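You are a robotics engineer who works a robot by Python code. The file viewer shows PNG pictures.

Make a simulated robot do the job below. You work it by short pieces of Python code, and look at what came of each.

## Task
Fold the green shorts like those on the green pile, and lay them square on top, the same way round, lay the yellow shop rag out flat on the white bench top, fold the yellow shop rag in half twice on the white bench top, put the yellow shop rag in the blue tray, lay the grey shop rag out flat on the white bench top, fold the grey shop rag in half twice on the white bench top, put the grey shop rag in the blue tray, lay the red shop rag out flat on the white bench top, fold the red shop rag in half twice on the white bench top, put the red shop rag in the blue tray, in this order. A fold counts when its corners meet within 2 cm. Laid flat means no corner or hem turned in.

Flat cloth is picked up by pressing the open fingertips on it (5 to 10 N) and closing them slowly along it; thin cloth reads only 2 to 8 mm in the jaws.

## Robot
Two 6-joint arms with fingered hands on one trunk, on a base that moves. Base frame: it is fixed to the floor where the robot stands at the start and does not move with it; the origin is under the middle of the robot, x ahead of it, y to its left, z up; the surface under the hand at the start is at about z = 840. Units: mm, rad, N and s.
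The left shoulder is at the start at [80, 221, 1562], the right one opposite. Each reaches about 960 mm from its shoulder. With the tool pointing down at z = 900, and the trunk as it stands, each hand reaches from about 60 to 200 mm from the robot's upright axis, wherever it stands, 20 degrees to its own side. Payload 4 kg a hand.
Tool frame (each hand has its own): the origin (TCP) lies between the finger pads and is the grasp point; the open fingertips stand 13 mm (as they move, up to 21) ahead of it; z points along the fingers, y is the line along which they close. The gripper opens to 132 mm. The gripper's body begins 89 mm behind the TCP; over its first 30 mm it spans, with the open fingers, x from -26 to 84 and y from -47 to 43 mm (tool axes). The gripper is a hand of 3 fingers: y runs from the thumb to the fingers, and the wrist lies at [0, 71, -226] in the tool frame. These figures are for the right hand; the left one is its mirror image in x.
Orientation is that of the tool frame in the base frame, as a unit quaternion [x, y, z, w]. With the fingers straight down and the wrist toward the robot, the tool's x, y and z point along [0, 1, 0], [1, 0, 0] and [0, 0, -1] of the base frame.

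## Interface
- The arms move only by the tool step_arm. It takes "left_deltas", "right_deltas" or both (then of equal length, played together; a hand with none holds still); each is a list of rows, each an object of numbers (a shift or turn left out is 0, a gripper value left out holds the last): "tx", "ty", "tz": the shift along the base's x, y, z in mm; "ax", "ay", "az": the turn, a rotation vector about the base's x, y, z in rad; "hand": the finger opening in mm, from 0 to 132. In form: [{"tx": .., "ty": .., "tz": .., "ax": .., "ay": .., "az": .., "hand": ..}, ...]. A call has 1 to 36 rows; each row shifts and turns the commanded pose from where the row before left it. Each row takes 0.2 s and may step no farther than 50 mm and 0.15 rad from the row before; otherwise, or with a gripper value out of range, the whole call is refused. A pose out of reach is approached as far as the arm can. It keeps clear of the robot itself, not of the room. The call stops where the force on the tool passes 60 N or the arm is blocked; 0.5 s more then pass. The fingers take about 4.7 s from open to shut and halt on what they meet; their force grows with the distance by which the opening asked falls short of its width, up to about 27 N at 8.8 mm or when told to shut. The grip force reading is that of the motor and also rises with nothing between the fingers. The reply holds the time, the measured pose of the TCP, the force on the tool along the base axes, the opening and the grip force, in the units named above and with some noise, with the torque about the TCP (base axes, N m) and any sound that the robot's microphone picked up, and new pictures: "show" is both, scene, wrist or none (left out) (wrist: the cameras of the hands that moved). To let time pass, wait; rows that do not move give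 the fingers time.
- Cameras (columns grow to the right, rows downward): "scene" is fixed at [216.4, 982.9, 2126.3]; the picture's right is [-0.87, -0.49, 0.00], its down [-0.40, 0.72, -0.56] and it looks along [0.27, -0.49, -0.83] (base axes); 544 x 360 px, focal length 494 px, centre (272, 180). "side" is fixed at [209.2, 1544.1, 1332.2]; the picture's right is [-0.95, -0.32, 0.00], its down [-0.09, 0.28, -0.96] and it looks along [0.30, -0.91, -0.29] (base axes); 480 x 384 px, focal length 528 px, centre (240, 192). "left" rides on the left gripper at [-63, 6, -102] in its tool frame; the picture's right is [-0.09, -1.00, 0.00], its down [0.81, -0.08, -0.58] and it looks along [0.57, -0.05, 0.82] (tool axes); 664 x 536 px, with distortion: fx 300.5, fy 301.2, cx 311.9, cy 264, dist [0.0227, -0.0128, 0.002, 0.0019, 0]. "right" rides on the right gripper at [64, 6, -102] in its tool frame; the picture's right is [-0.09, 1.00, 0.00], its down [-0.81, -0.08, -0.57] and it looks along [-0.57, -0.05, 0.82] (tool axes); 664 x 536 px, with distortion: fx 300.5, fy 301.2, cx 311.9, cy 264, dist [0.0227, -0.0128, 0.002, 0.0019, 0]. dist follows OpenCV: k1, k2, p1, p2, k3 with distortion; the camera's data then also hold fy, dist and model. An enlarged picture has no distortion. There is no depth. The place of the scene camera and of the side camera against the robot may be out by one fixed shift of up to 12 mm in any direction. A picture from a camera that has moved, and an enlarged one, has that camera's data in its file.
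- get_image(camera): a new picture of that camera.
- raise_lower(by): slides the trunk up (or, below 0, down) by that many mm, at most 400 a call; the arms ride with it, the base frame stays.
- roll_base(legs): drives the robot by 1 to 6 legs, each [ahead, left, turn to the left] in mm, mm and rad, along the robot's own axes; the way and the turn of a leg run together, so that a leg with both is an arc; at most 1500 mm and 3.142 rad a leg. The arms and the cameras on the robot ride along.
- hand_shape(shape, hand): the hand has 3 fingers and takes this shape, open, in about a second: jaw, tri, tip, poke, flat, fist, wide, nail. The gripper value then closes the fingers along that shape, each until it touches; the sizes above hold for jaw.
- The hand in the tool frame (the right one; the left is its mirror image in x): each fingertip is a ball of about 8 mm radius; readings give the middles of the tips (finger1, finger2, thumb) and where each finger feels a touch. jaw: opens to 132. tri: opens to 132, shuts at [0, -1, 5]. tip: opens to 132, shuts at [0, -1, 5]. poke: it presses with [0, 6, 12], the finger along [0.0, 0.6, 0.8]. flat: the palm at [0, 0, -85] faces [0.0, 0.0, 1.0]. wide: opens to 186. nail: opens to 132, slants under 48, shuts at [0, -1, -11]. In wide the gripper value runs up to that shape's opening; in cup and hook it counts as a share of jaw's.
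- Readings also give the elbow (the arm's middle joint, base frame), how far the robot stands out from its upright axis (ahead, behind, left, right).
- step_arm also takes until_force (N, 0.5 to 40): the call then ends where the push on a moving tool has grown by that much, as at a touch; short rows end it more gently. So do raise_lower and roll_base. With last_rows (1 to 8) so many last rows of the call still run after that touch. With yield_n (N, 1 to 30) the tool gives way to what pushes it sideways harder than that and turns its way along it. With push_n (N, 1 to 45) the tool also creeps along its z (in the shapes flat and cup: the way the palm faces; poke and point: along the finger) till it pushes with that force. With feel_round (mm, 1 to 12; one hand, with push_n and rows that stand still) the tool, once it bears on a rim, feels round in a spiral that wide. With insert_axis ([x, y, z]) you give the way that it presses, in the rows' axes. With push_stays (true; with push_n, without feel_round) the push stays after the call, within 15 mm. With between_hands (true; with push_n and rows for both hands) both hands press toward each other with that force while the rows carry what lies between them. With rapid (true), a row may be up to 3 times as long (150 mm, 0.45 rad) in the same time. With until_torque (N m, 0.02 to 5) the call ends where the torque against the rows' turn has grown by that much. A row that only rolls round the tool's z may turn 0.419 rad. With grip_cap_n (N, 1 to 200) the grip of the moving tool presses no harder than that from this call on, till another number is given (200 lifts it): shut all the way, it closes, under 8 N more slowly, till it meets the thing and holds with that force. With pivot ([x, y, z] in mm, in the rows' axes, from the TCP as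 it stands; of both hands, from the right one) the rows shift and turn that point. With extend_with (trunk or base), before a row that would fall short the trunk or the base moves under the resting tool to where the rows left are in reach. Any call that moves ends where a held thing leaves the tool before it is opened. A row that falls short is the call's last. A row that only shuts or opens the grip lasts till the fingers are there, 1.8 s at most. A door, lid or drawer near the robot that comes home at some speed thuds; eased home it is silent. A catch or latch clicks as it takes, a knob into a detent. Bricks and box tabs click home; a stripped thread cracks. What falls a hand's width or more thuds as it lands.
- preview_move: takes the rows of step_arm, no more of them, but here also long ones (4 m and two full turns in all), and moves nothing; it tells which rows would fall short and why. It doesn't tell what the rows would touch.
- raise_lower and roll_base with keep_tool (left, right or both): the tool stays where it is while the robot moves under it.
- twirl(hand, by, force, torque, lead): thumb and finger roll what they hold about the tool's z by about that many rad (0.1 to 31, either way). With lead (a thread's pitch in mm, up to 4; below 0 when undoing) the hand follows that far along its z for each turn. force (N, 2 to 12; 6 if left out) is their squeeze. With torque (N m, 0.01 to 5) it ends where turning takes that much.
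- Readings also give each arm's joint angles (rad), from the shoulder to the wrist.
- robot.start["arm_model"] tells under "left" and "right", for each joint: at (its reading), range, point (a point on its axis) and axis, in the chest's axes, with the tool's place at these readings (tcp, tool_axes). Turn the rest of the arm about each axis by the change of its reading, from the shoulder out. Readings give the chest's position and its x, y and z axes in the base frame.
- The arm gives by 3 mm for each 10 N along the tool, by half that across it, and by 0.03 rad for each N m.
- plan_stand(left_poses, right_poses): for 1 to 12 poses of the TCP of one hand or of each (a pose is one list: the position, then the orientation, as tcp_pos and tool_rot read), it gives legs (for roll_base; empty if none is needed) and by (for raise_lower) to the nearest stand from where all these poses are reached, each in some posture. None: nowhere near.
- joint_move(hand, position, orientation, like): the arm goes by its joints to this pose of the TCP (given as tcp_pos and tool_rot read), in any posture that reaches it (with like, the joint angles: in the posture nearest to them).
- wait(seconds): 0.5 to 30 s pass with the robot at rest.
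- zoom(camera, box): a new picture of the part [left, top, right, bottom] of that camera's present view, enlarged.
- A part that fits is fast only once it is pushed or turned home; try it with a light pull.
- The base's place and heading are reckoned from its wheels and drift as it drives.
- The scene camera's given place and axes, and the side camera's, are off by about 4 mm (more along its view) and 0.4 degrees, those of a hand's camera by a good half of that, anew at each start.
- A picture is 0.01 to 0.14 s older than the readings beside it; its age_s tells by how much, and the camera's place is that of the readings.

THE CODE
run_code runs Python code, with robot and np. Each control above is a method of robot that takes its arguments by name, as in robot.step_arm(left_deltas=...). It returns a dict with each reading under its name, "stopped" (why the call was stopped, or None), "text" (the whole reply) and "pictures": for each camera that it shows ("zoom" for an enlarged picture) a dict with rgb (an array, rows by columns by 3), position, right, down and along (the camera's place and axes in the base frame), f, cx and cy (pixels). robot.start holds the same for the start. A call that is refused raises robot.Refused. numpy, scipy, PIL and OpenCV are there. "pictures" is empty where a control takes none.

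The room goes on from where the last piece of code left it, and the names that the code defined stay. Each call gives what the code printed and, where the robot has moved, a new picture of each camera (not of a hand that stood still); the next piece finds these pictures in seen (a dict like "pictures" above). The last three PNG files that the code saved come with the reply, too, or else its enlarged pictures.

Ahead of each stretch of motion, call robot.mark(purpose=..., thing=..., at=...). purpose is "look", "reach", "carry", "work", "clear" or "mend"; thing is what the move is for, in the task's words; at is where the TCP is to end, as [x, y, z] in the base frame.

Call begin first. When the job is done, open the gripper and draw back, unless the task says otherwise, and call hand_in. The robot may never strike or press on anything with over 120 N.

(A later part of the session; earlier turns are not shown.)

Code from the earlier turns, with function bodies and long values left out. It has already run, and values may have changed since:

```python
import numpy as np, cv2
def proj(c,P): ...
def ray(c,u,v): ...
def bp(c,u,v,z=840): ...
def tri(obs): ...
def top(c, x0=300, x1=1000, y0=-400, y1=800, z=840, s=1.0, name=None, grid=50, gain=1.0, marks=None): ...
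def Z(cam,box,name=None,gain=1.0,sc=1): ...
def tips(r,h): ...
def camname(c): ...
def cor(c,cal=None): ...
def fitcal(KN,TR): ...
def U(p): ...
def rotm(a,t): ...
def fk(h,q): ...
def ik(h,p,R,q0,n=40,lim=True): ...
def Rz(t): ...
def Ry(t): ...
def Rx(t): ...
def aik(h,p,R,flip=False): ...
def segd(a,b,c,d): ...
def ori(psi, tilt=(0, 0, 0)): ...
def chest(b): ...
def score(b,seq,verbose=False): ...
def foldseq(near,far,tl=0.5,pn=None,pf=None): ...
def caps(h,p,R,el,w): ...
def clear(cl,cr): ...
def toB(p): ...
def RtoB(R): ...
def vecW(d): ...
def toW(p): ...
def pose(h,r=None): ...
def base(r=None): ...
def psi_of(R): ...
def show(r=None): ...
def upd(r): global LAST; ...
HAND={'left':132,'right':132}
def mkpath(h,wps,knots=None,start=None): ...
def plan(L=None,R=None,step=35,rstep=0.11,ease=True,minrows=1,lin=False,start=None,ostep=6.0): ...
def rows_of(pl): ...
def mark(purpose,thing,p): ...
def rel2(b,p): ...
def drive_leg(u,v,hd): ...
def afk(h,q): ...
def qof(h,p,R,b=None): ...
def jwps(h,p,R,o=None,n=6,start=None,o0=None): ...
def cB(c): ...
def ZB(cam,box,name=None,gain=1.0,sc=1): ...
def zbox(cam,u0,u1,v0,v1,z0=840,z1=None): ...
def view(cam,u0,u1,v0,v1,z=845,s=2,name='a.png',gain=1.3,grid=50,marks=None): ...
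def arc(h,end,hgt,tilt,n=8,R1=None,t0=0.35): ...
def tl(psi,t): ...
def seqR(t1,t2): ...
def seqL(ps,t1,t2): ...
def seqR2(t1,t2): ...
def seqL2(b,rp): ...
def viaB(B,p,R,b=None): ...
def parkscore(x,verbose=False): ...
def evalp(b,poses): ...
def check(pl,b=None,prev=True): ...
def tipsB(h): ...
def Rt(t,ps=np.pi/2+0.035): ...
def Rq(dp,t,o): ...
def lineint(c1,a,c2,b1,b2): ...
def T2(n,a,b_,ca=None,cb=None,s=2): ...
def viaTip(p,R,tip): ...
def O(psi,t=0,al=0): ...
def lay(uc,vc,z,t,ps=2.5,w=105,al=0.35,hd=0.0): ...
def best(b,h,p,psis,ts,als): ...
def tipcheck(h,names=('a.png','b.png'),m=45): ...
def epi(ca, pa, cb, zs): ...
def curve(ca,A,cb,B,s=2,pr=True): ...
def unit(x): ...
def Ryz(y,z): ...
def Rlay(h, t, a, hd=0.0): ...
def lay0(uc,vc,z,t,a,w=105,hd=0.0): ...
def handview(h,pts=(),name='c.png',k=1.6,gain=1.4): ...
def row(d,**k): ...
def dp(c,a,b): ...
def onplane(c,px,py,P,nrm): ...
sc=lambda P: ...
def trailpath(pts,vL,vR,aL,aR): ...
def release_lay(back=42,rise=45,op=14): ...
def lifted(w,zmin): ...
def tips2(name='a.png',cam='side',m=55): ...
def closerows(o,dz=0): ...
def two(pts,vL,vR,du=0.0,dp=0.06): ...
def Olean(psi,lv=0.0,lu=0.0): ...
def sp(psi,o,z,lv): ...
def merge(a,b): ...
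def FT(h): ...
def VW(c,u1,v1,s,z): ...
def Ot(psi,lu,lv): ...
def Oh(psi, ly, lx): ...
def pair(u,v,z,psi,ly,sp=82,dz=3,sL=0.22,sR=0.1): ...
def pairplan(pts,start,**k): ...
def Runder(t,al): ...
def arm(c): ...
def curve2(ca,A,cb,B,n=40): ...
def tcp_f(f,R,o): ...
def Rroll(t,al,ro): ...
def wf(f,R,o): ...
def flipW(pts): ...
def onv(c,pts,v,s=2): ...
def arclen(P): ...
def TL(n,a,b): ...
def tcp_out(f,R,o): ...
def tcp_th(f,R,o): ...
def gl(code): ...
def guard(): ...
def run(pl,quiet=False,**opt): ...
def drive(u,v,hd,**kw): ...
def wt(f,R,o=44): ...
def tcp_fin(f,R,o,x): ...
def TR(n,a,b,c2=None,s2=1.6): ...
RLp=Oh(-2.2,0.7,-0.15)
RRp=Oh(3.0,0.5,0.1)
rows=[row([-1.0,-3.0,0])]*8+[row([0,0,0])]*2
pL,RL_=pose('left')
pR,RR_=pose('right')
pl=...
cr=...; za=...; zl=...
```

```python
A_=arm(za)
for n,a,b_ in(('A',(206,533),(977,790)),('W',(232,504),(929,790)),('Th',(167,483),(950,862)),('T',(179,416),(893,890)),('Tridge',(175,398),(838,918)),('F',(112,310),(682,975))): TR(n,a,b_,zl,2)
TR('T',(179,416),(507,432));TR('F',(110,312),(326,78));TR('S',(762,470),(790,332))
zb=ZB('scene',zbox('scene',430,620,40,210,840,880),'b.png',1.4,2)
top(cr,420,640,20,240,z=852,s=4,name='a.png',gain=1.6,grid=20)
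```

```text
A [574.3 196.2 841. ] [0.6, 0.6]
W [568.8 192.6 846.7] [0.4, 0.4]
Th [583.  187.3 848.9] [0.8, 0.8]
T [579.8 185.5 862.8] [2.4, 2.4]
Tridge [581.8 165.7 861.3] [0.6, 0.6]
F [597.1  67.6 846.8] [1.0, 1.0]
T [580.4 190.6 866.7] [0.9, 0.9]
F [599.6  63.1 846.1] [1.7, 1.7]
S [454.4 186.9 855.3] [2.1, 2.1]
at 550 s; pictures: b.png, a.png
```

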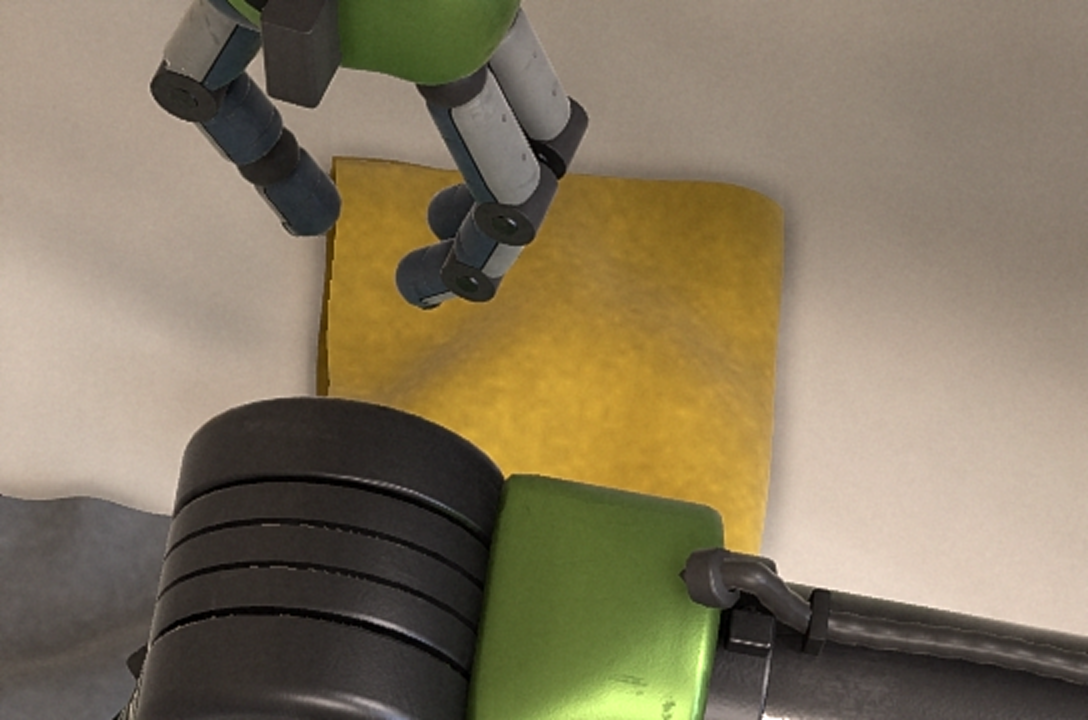

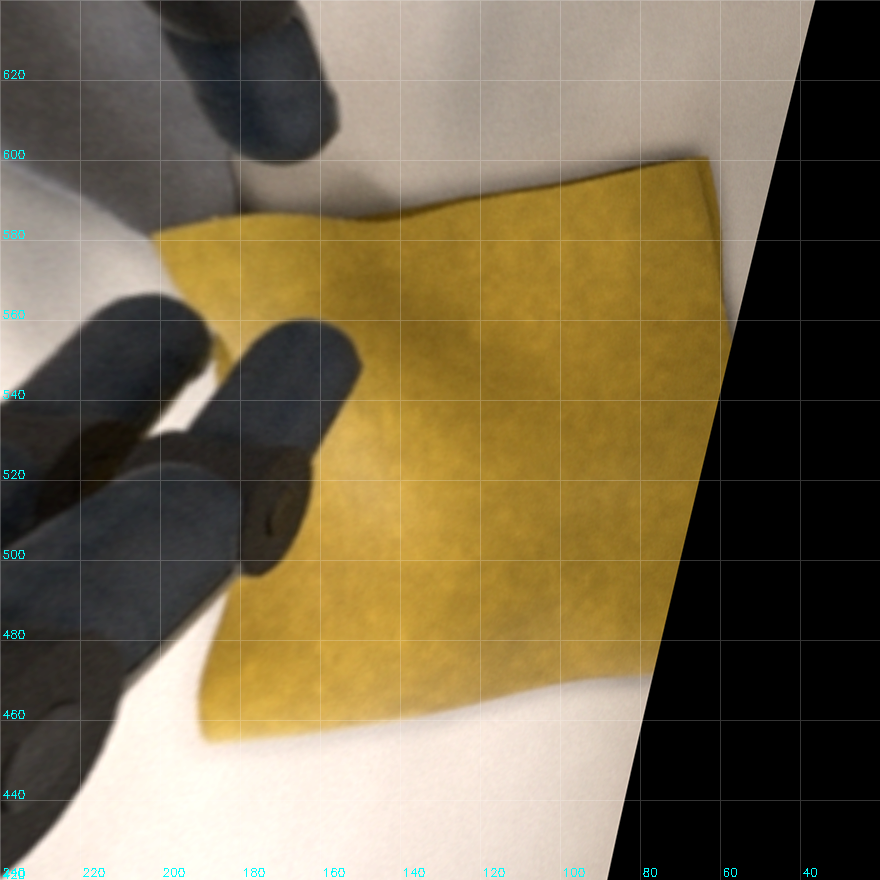

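```python
Rq=Oh(np.pi+0.2,-0.02,0.0)
pc=np.array([548,164,866.0])
print([ (pc+Rq@np.array(t)).round(0) for t in([-12,26,5],[12,26,5],[0,-27,4])])
pl=plan(R=[(pc+[3,-6,26],Rq,36),(pc,Rq,36)],step=12)
if check(pl):
    mark('mend','yellow shop rag',pc-[0,0,9])
    run(pl,quiet=True)
    r=upd(robot.step_arm(right_deltas=[row([0,0.5,-2])]*9,until_force=14));show()
    upd(robot.wait(seconds=1.5))
    za=ZB('side',zbox('side',420,620,100,225,838,900),'a.png',1.6,2)
    zl=ZB('left',zbox('left',500,680,150,240,840,880),'b.png',1.7,2);cr=handview('right',(),'c.png')
    print(FT('right'))
```

```text
[array([520., 171., 860.]), array([525., 147., 860.]), array([575., 169., 863.])]
rows 9 margin(row,joint) {'right': (0.61, 6, 5)} clear (82, 9)
every row is in reach
t 554.5 stopped stopped in row 9 (right hand): the force on the tool changed by as much as was asked; the commanded pose now lies on the row's line, as far along as the tool got base [ 178.19  135.09   -0.01 1535.  ]
left [519.3 300.5 928.5] psi -2.47 z [-0.29 -0.52 -0.81] F [ 0.3 -0.1  0.9] open 29.2 grip 0.0 q [ 0.1  -0.27  1.92  0.08 -1.45 -2.42]
right [549.9 168.5 858.9] psi -2.94 z [ 0.02  0.01 -1.  ] F [-0.6  0.1  4.4] open 35.9 grip 0.0 q [-0.84 -0.13  1.59 -0.51 -0.91 -2.31]
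  | right joints allow a turn about the tool's z of: [2.094, -0.349]
  | stops so far: 2, the hardest at 65 N
  | stopped in row 9 (right hand): the force on the tool changed by as much as was asked; the commanded pose now lies on the row's line, as far along as the tool got
(array([0.56460202, 0.9905678 , 4.4       ]), array([-0.07968747,  0.05147725, -0.03      ]))
at 556 s; pictures: scene, right, side, a.png, b.png, c.png
```

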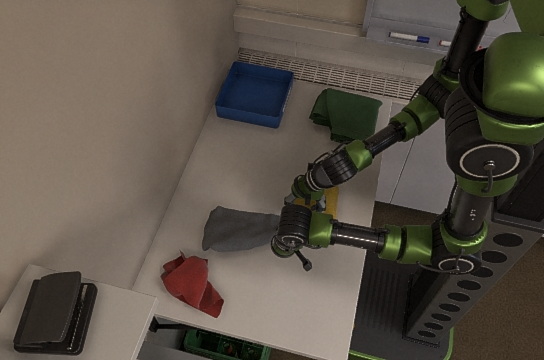

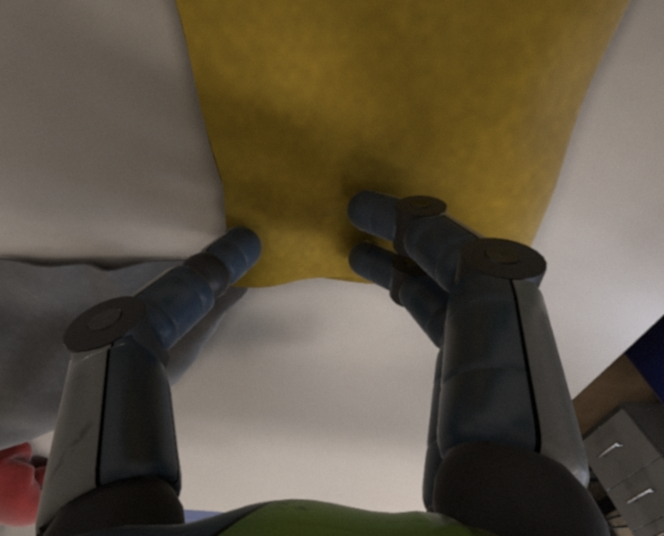

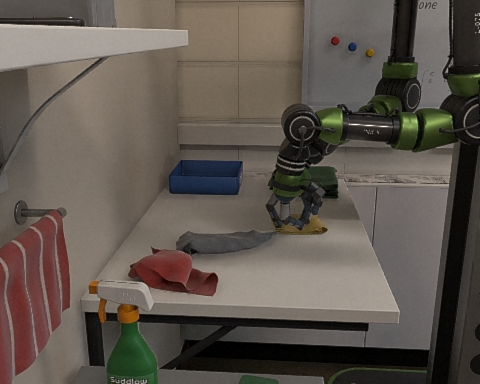

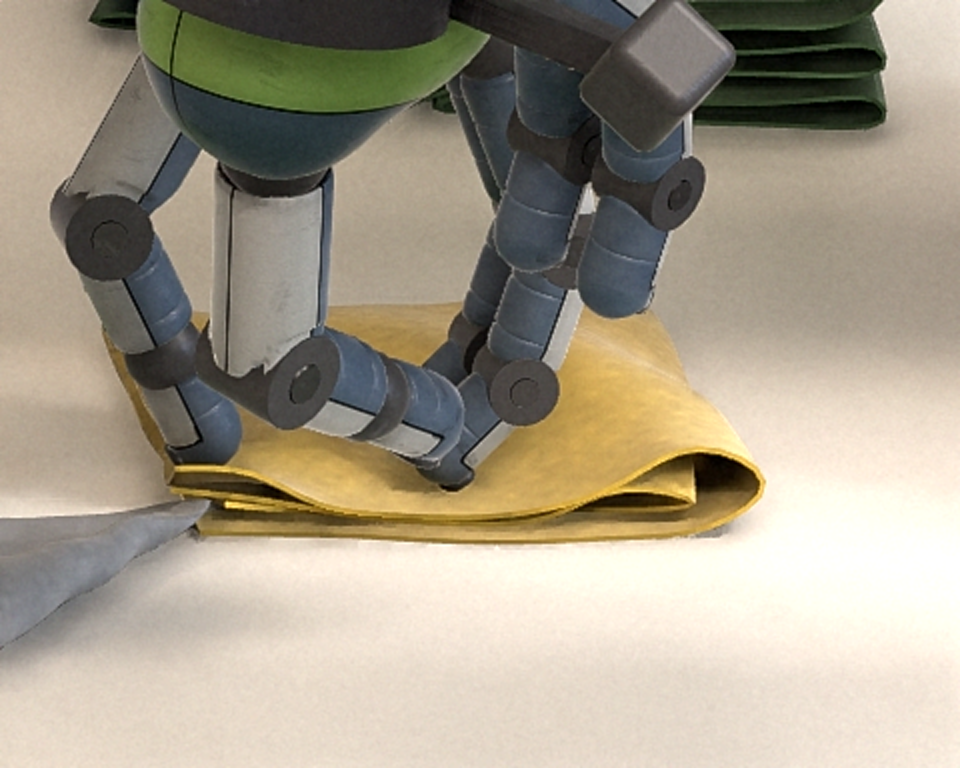

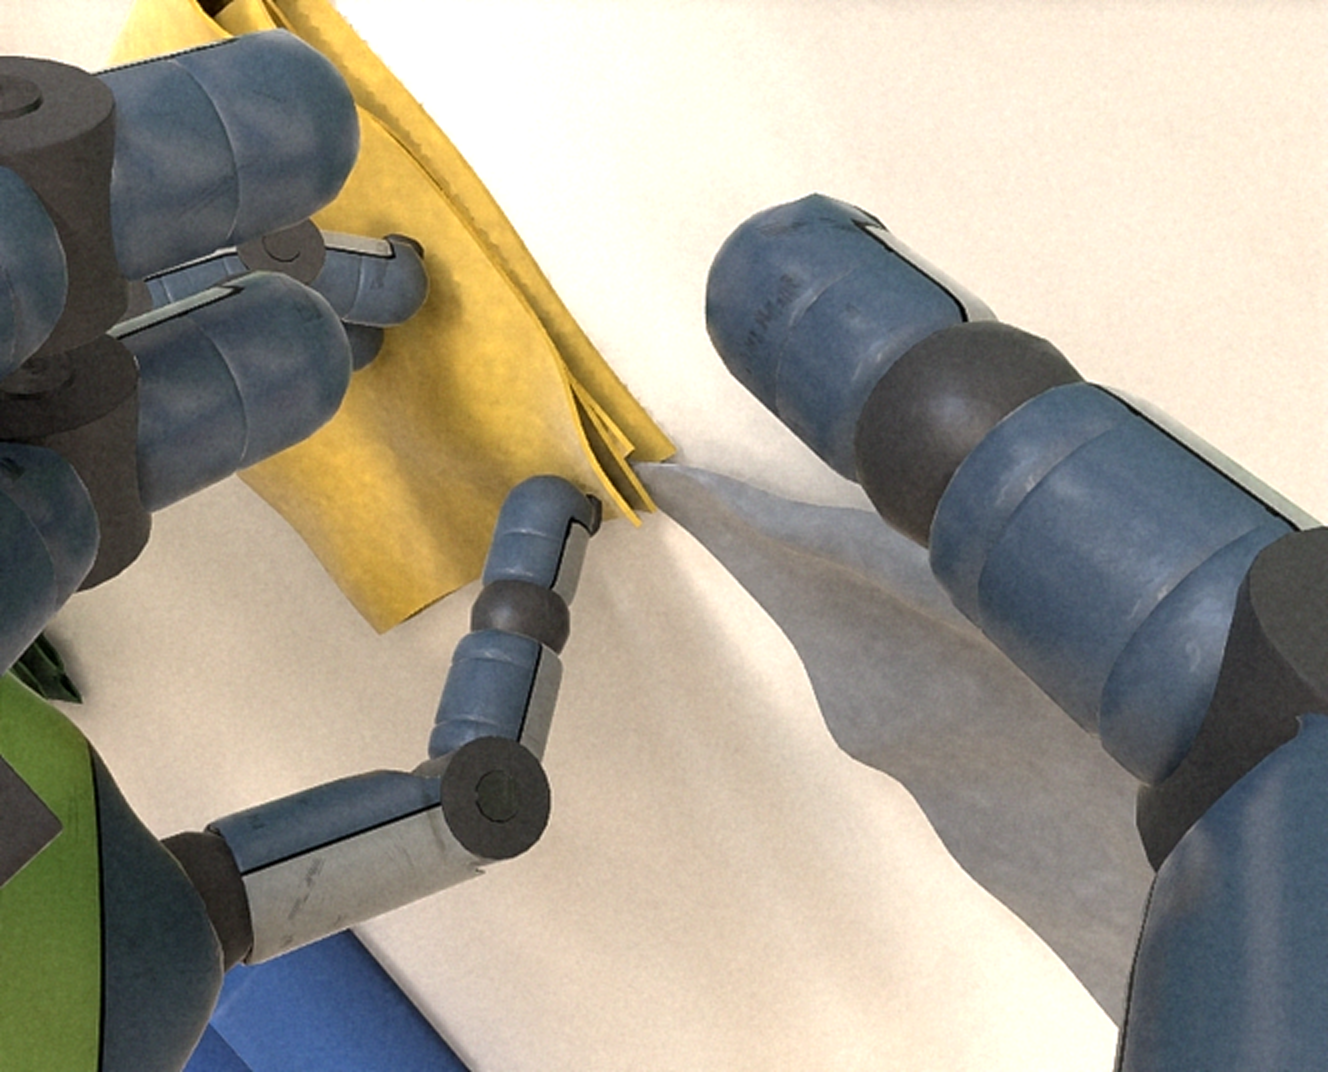

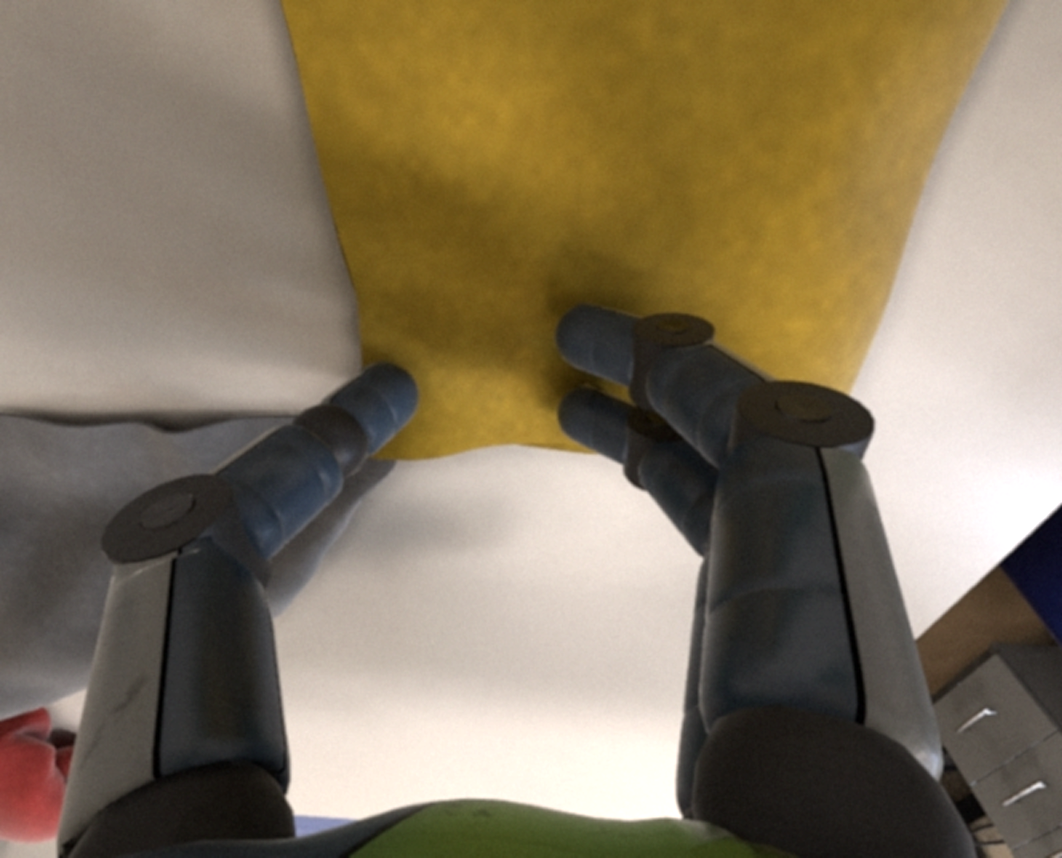

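```python
Re=Oh(2.95,0.7,0.05)
p,R=pose('right')
pl=plan(R=[(p+[0,0,22],Rq,36),wt((618,160,900),Oh(3.1,0.4,0.03),38),wt((622,155,866),Re,40)],step=16)
if check(pl):
    mark('reach','yellow shop rag',pl['right'][0][-1])
    run(pl)
    za=ZB('side',zbox('side',520,720,160,260,838,890),'a.png',1.6,2)
    zl=ZB('left',[290,240,560,450],'b.png',1.8,2);cr=handview('right',(),'c.png')
```

```text
rows 11 margin(row,joint) {'right': (0.5, 6, 5)} clear (76, 0)
every row is in reach
t 558.7 stopped None base [ 179.11  135.06   -0.01 1535.2 ]
left [519.1 300.5 928.7] psi -2.47 z [-0.29 -0.52 -0.81] F [ 0.1 -0.2  0.7] open 29.2 grip 0.0 q [ 0.1  -0.27  1.92  0.08 -1.45 -2.43]
right [602.2 156.6 886.1] psi 2.97 z [-0.62  0.16 -0.76] F [-0.8 -0.8 -1. ] open 39.6 grip 0.1 q [-0.47  0.31  1.13  0.03 -1.41 -2.47]
  | right joints allow a turn about the tool's z of: [1.222, -0.349]
  | stops so far: 2, the hardest at 65 N
at 559 s; pictures: scene, right, side, a.png, b.png, c.png
```

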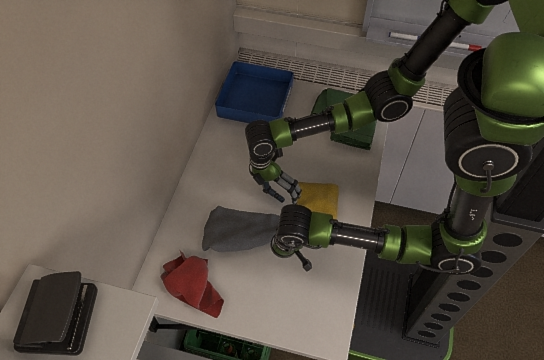

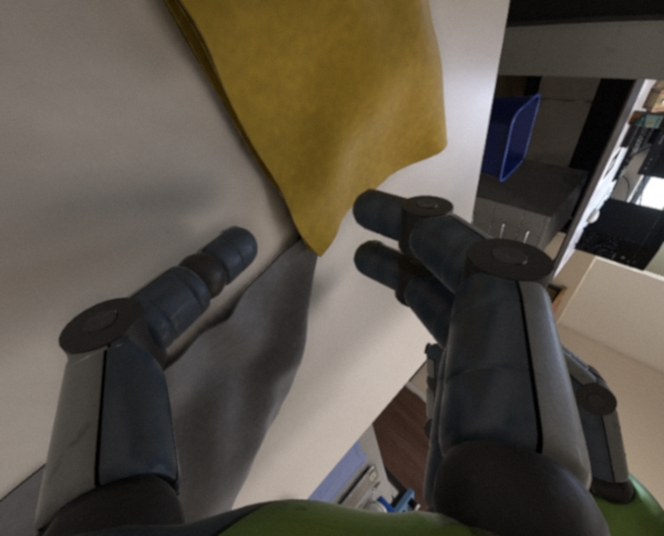

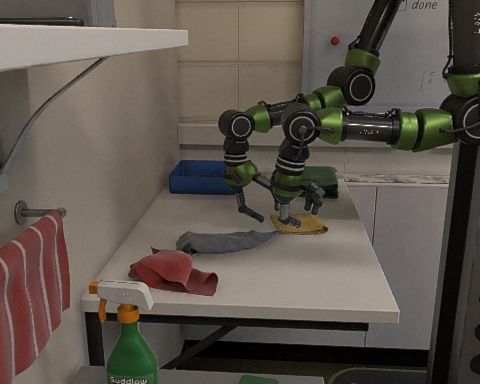

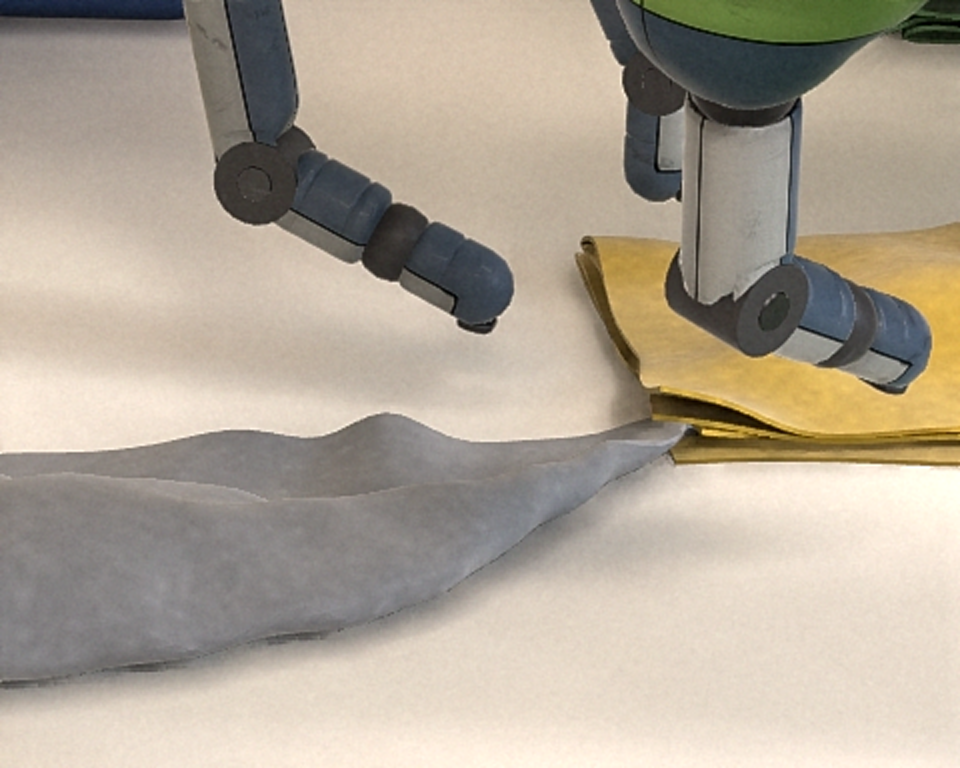

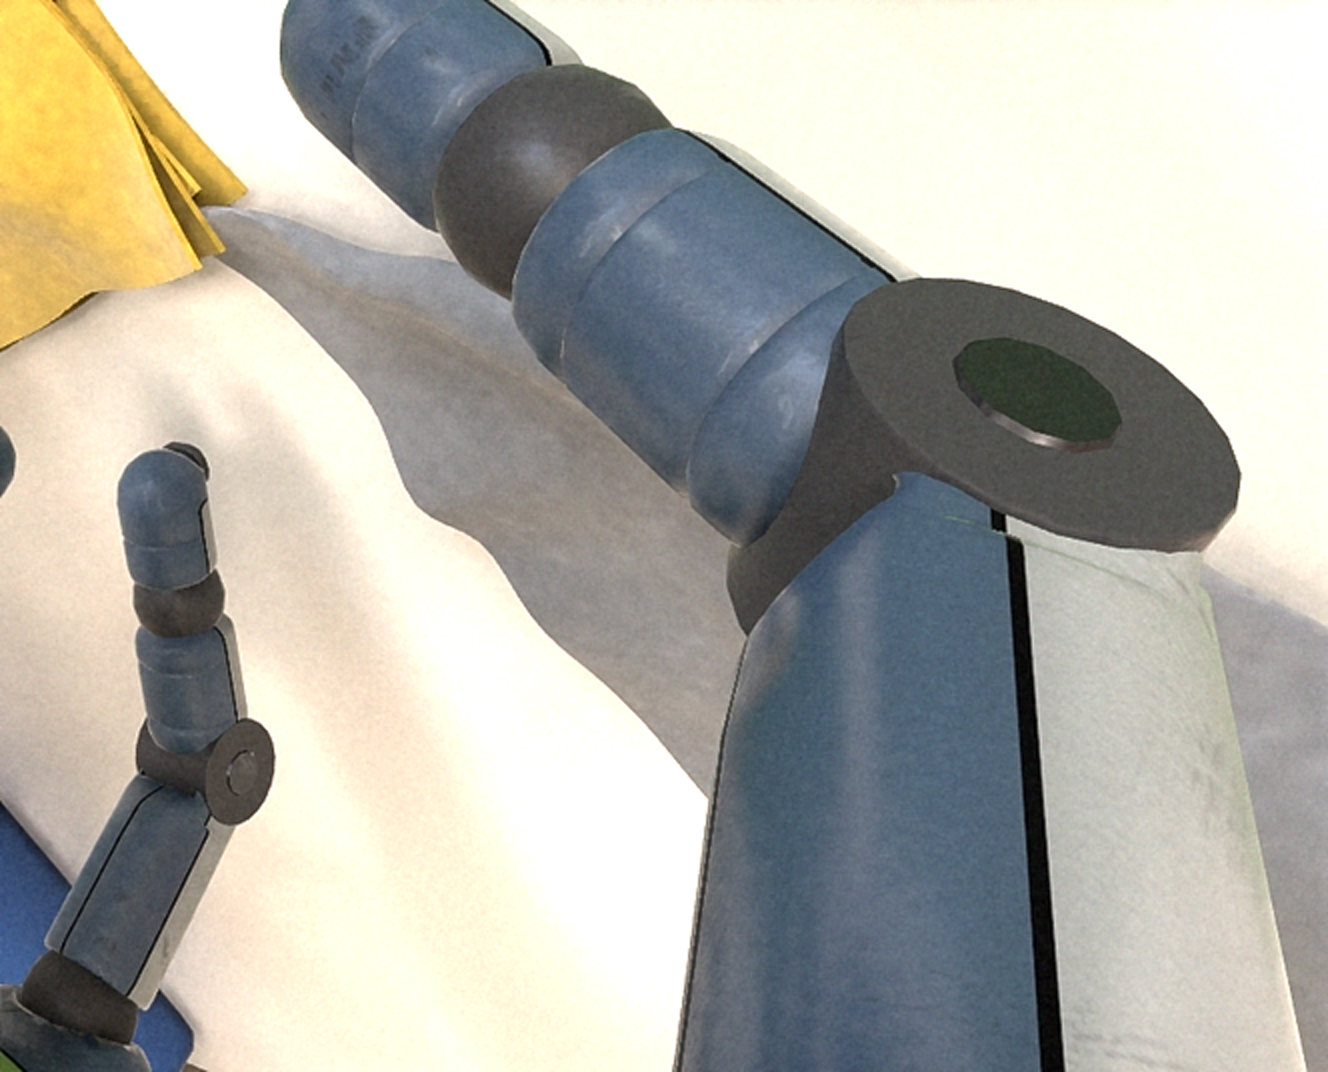

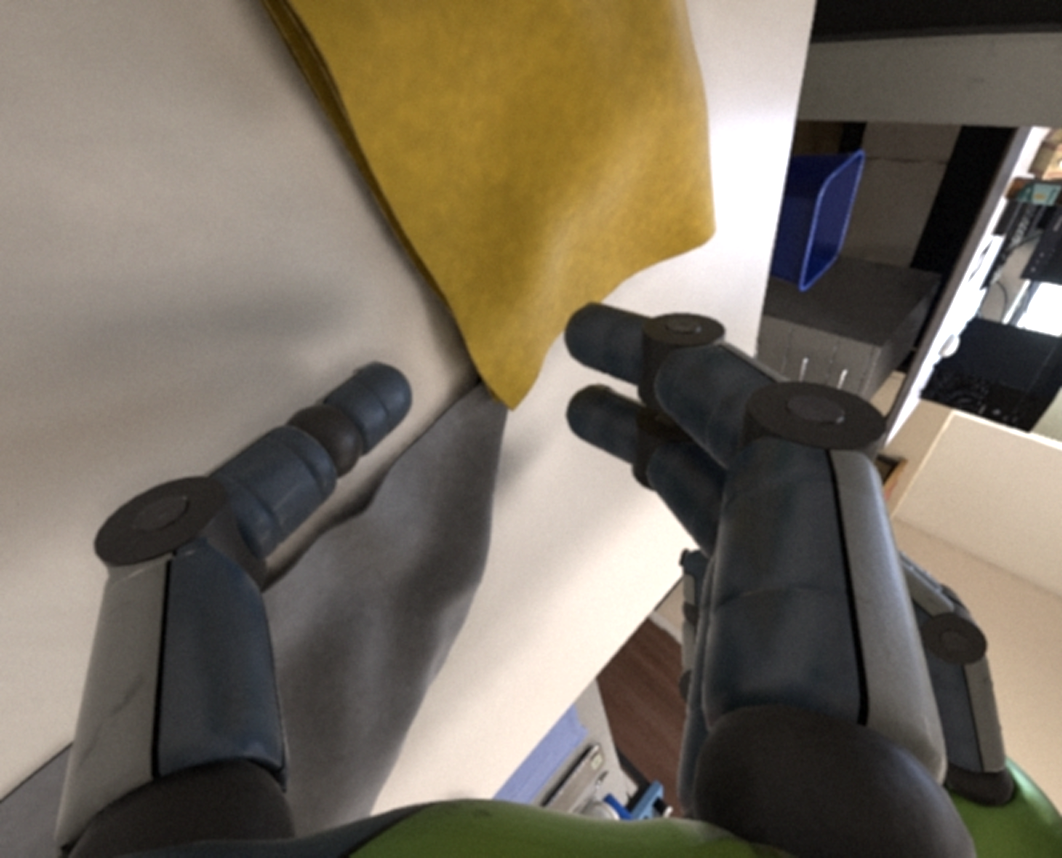

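```python
A_=arm(za)
TR('A',(675,461),(247,193),zl,2);TR('W',(698,432),(200,188),zl,2);TR('Th',(651,417),(224,251),zl,2);TR('T',(656,388),(200,268),zl,2)
cs_=[(600,432),(545,462),(470,483),(400,491),(300,499)]
top(cr,540,740,130,310,z=856,s=5,name='a.png',gain=1.9,grid=20)
top(zl,540,740,130,310,z=856,s=5,name='b.png',gain=1.2,grid=20)
for psl,lyl,lxl in((-0.85,0,0.3),(-0.85,0.2,0.5),(-1.0,0.4,0.3),(-1.2,0.6,0.1),(-1.2,0.8,0.2)):
    Rn=Oh(psl,lyl,lxl)
    for pn in((630,222,858),(622,215,900)):
        for pr in((622,155,866),(560,168,856)):
            o,cl_=evalp(base(),{'left':(np.array(pn,float),Rn),'right':(tcp_th(pr,Re,40),Re)})
            print(psl,lyl,lxl,pn[2],pr[0],round(o['left'][1],2),round(cl_),end=' | ')
    print()
```

```text
A [574.7 199.  841.1] [0.9, 0.9]
W [569.4 195.1 846.3] [1.4, 1.4]
Th [580.3 194.9 849.7] [1.0, 1.0]
T [579.2 194.8 856.3] [1.3, 1.3]
-0.85 0 0.3 858 622 -0.02 -10 | -0.85 0 0.3 858 560 -0.02 -24 | -0.85 0 0.3 900 622 -0.18 -22 | -0.85 0 0.3 900 560 -0.18 -27 | 
-0.85 0.2 0.5 858 622 0.04 23 | -0.85 0.2 0.5 858 560 0.04 9 | -0.85 0.2 0.5 900 622 -0.12 10 | -0.85 0.2 0.5 900 560 -0.12 5 | 
-1.0 0.4 0.3 858 622 0.18 23 | -1.0 0.4 0.3 858 560 0.18 21 | -1.0 0.4 0.3 900 622 0.05 10 | -1.0 0.4 0.3 900 560 0.05 19 | 
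-1.2 0.6 0.1 858 622 0.43 23 | -1.2 0.6 0.1 858 560 0.43 43 | -1.2 0.6 0.1 900 622 0.3 10 | -1.2 0.6 0.1 900 560 0.3 19 | 
-1.2 0.8 0.2 858 622 0.49 26 | -1.2 0.8 0.2 858 560 0.49 45 | -1.2 0.8 0.2 900 622 0.36 12 | -1.2 0.8 0.2 900 560 0.36 21 |
at 559 s; pictures: a.png, b.png
```

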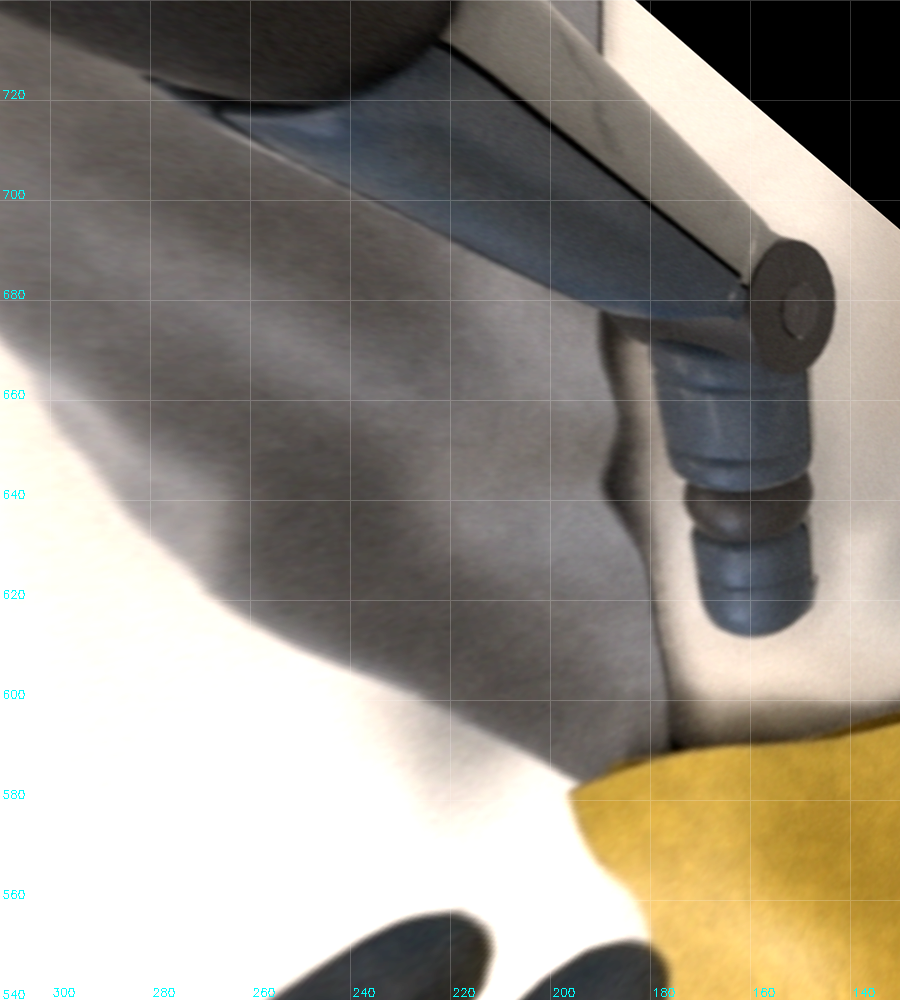

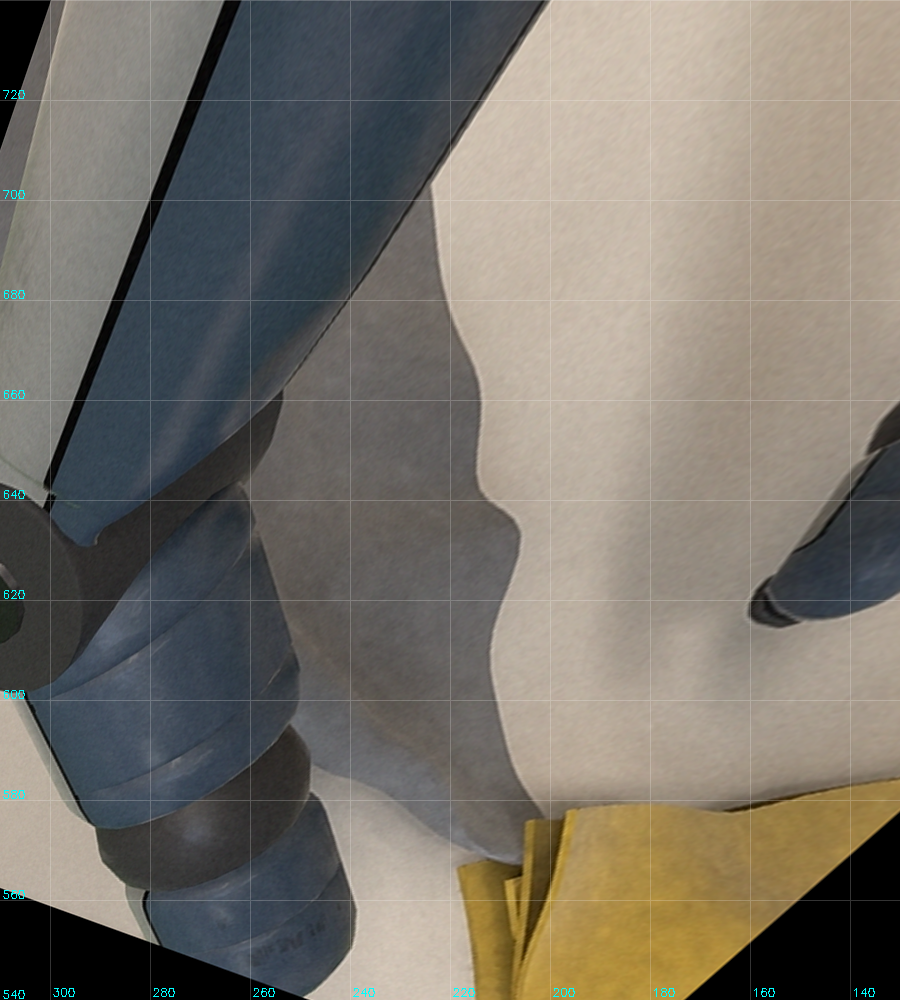

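```python
Rn=Oh(-0.65,0.06,-0.1);Rn2=Oh(-0.75,0.5,-0.1)
pn=np.array([616,245,856.0])
plA=plan(L=[((580,285,930),Oh(-1.4,0.3,-0.15),34),(pn+[-3,4,32],Rn,34),(pn+[0,0,2],Rn,34)],R=[wt((624,140,868),Re,40),wt((626,125,870),Re,40),wt((626,120,870),Re,40)],step=20)
ok=check(plA)
for pn_ in ((606,236,900),):
    for pr in((622,155,866),(590,165,856),(560,168,856)):
        o,cl_=evalp(base(),{'left':(np.array(pn_,float),Rn2),'right':(tcp_th(pr,Re,40),Re)});print(round(o['left'][1],2),round(cl_))
```

```text
rows 21 margin(row,joint) {'left': (-0.1, 18, 4), 'right': (0.45, 21, 5)} clear (4, 19)
left hand would fall short: row 16, 17, 18 (row 16: joint 5 at its end (1 is at the shoulder); short by 8.0 mm and 0.087 rad; no clear posture reaches the last pose from here; it does with the base -71.0 mm ahead and -71.0 to the left; it does with the tool turned by [0.105, -0.244, 0.0] rad about the base axes; with extend_with the robot looks for a place from which the rows are in reach)
0.27 28
0.27 21
0.27 26
at 559 s; pictures: scene, side
```

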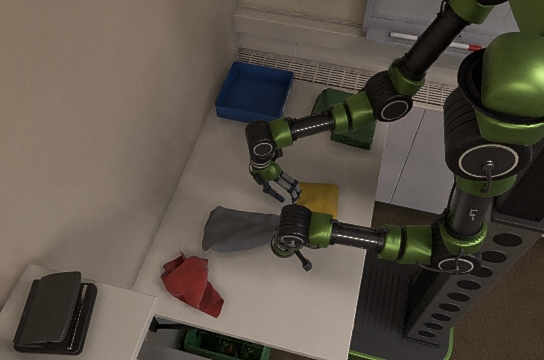

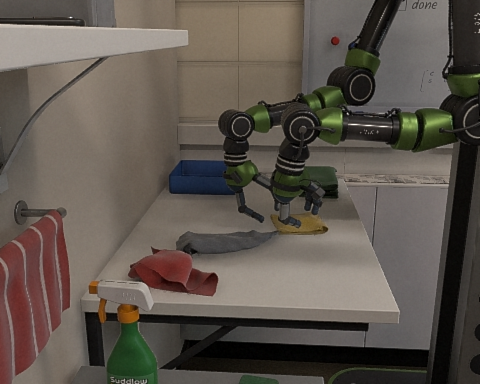

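```python
Rn=Oh(-1.0,0.13,-0.14)
pn=np.array([619,242,857.0])
plA=plan(L=[((590,285,925),Oh(-1.6,0.35,-0.15),34),(pn+[-5,8,30],Oh(-1.1,0.22,-0.15),34),(pn+[0,0,3],Rn,34)],R=[wt((624,135,868),Re,40),wt((626,115,870),Re,40),wt((626,108,870),Re,40)],step=20)
if check(plA):
    mark('reach','grey shop rag',pn)
    run(plA)
    print(np.round(tipsB('left'),1))
    za=ZB('side',zbox('side',540,720,160,270,838,900),'a.png',1.6,2)
    cl=handview('left',(),'b.png')
```

```text
rows 16 margin(row,joint) {'left': (0.13, 16, 4), 'right': (0.43, 16, 5)} clear (31, 16)
every row is in reach
t 562.6 stopped None base [ 179.35  134.38   -0.01 1535.2 ]
left [618.9 241.2 859.7] psi -1.01 z [ 0.19 -0.03 -0.98] F [-1.2  0.9 -0.2] open 32.9 grip 0.2 q [-0.43  0.04  1.43 -0.42 -1.89 -0.56]
right [606.2 110.7 891.6] psi 2.97 z [-0.62  0.17 -0.76] F [-1.1 -0.8 -0.9] open 39.6 grip 0.1 q [-0.38  0.26  1.22  0.04 -1.45 -2.57]
  | left joints allow a turn about the tool's z of: [2.269, -3.665]
  | right joints allow a turn about the tool's z of: [1.396, -0.349]
  | stops so far: 2, the hardest at 65 N
[[622.9 213.3 855.9]
 [643.2 226.6 858.3]
 [605.5 263.3 852.3]]
at 563 s; pictures: scene, right, left, side, a.png, b.png
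```

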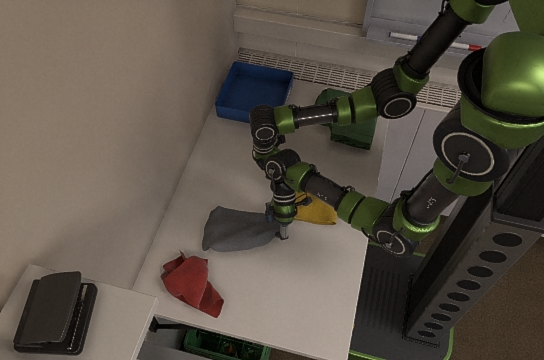

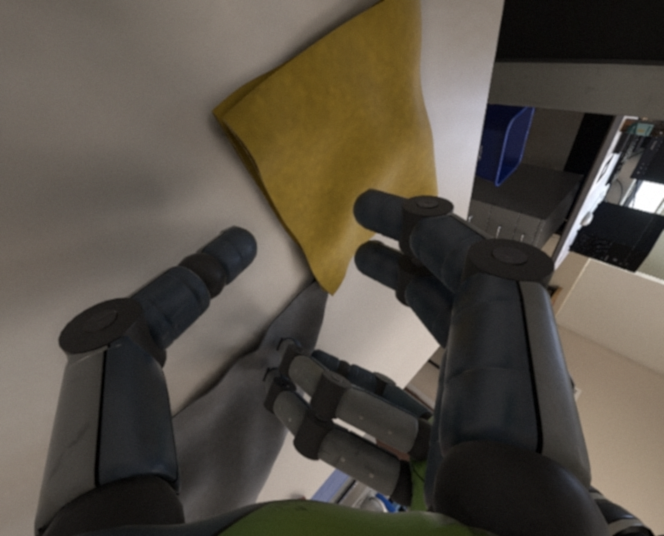

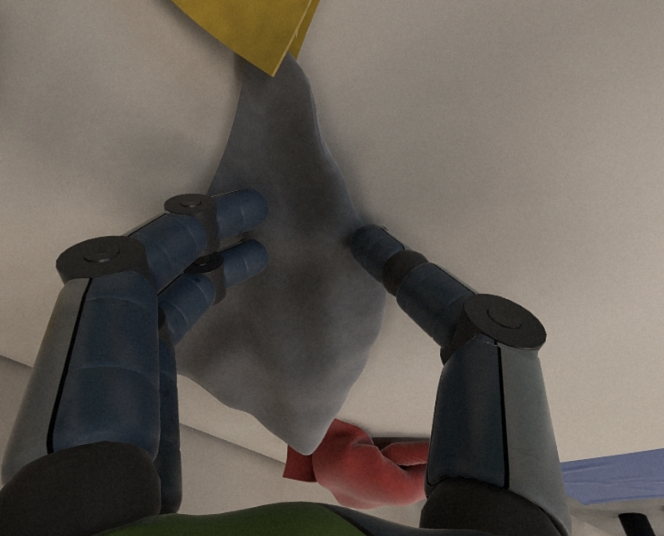

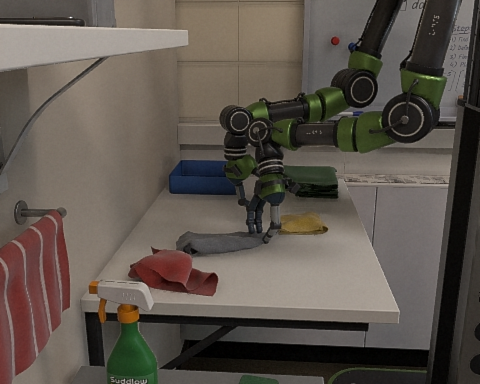

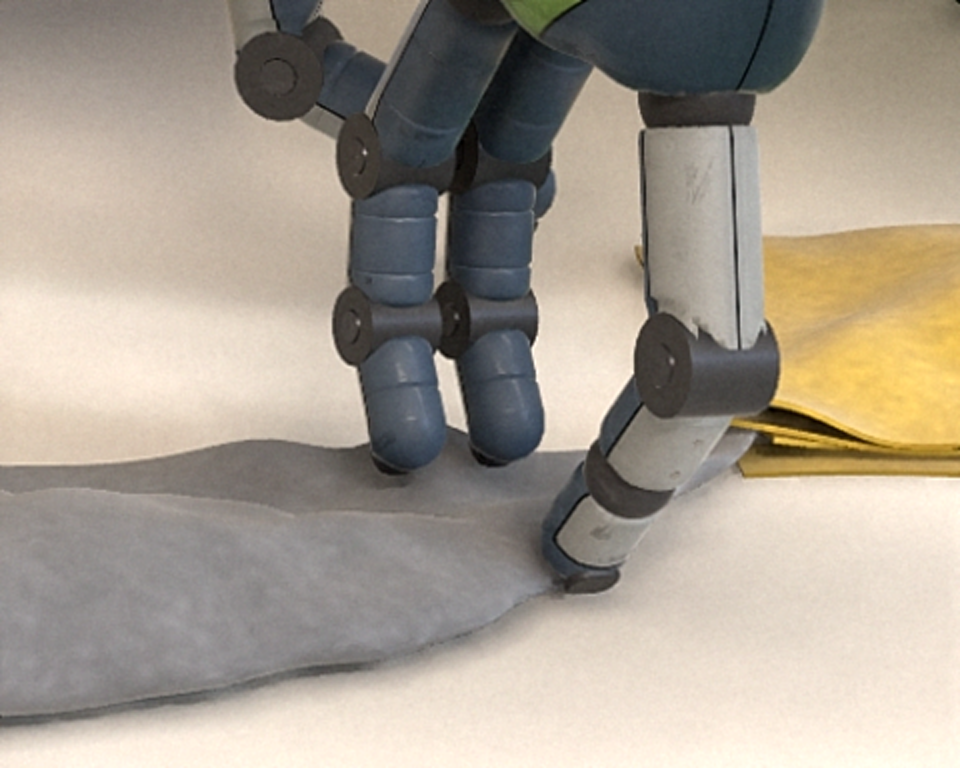

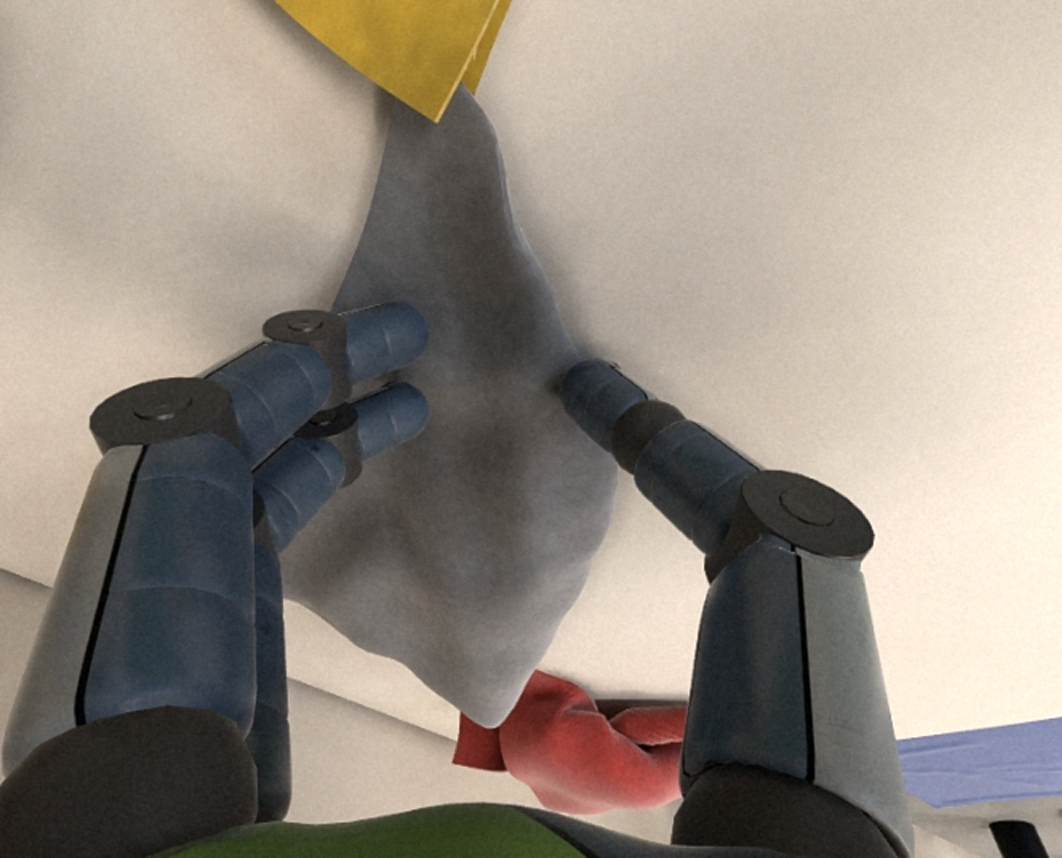

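```python
p,R=pose('left')
pl=plan(L=[(p+[0,0,-5],Oh(-1.0,0.07,-0.1),34)],step=3)
mark('work','grey shop rag',p)
if check(pl):
    run(pl,quiet=True);print(FT('left'))
    r=upd(robot.step_arm(left_deltas=[row([0,0,-1.5]),row([0,0,0],hand=0),row([0,0,0],hand=0)],grip_cap_n=5));HAND['left']=0.0
    show()
    za=ZB('side',zbox('side',540,720,160,270,838,900),'a.png',1.6,2)
    cl=handview('left',(),'b.png')
```

```text
rows 2 margin(row,joint) {'left': (0.09, 2, 4)} clear (18, 2)
every row is in reach
(array([-0.58911915,  2.52644783,  3.3       ]), array([-0.19260787, -0.14663631, -0.04      ]))
t 566.1 stopped None base [ 178.91  133.87   -0.01 1535.2 ]
left [619.8 240.3 856.9] psi -1.01 z [ 0.12 -0.01 -0.99] F [-1.8 -0.1  7.2] open 0.0 grip 5.2 q [-0.42  0.09  1.36 -0.42 -1.92 -0.59]
right [606.3 110.2 891. ] psi 2.97 z [-0.62  0.17 -0.76] F [-1.1 -1.  -1.1] open 39.6 grip 0.0 q [-0.38  0.26  1.21  0.04 -1.44 -2.57]
  | left joints allow a turn about the tool's z of: [2.269, -0.524]
  | stops so far: 2, the hardest at 65 N
at 566 s; pictures: scene, left, side, a.png, b.png
```

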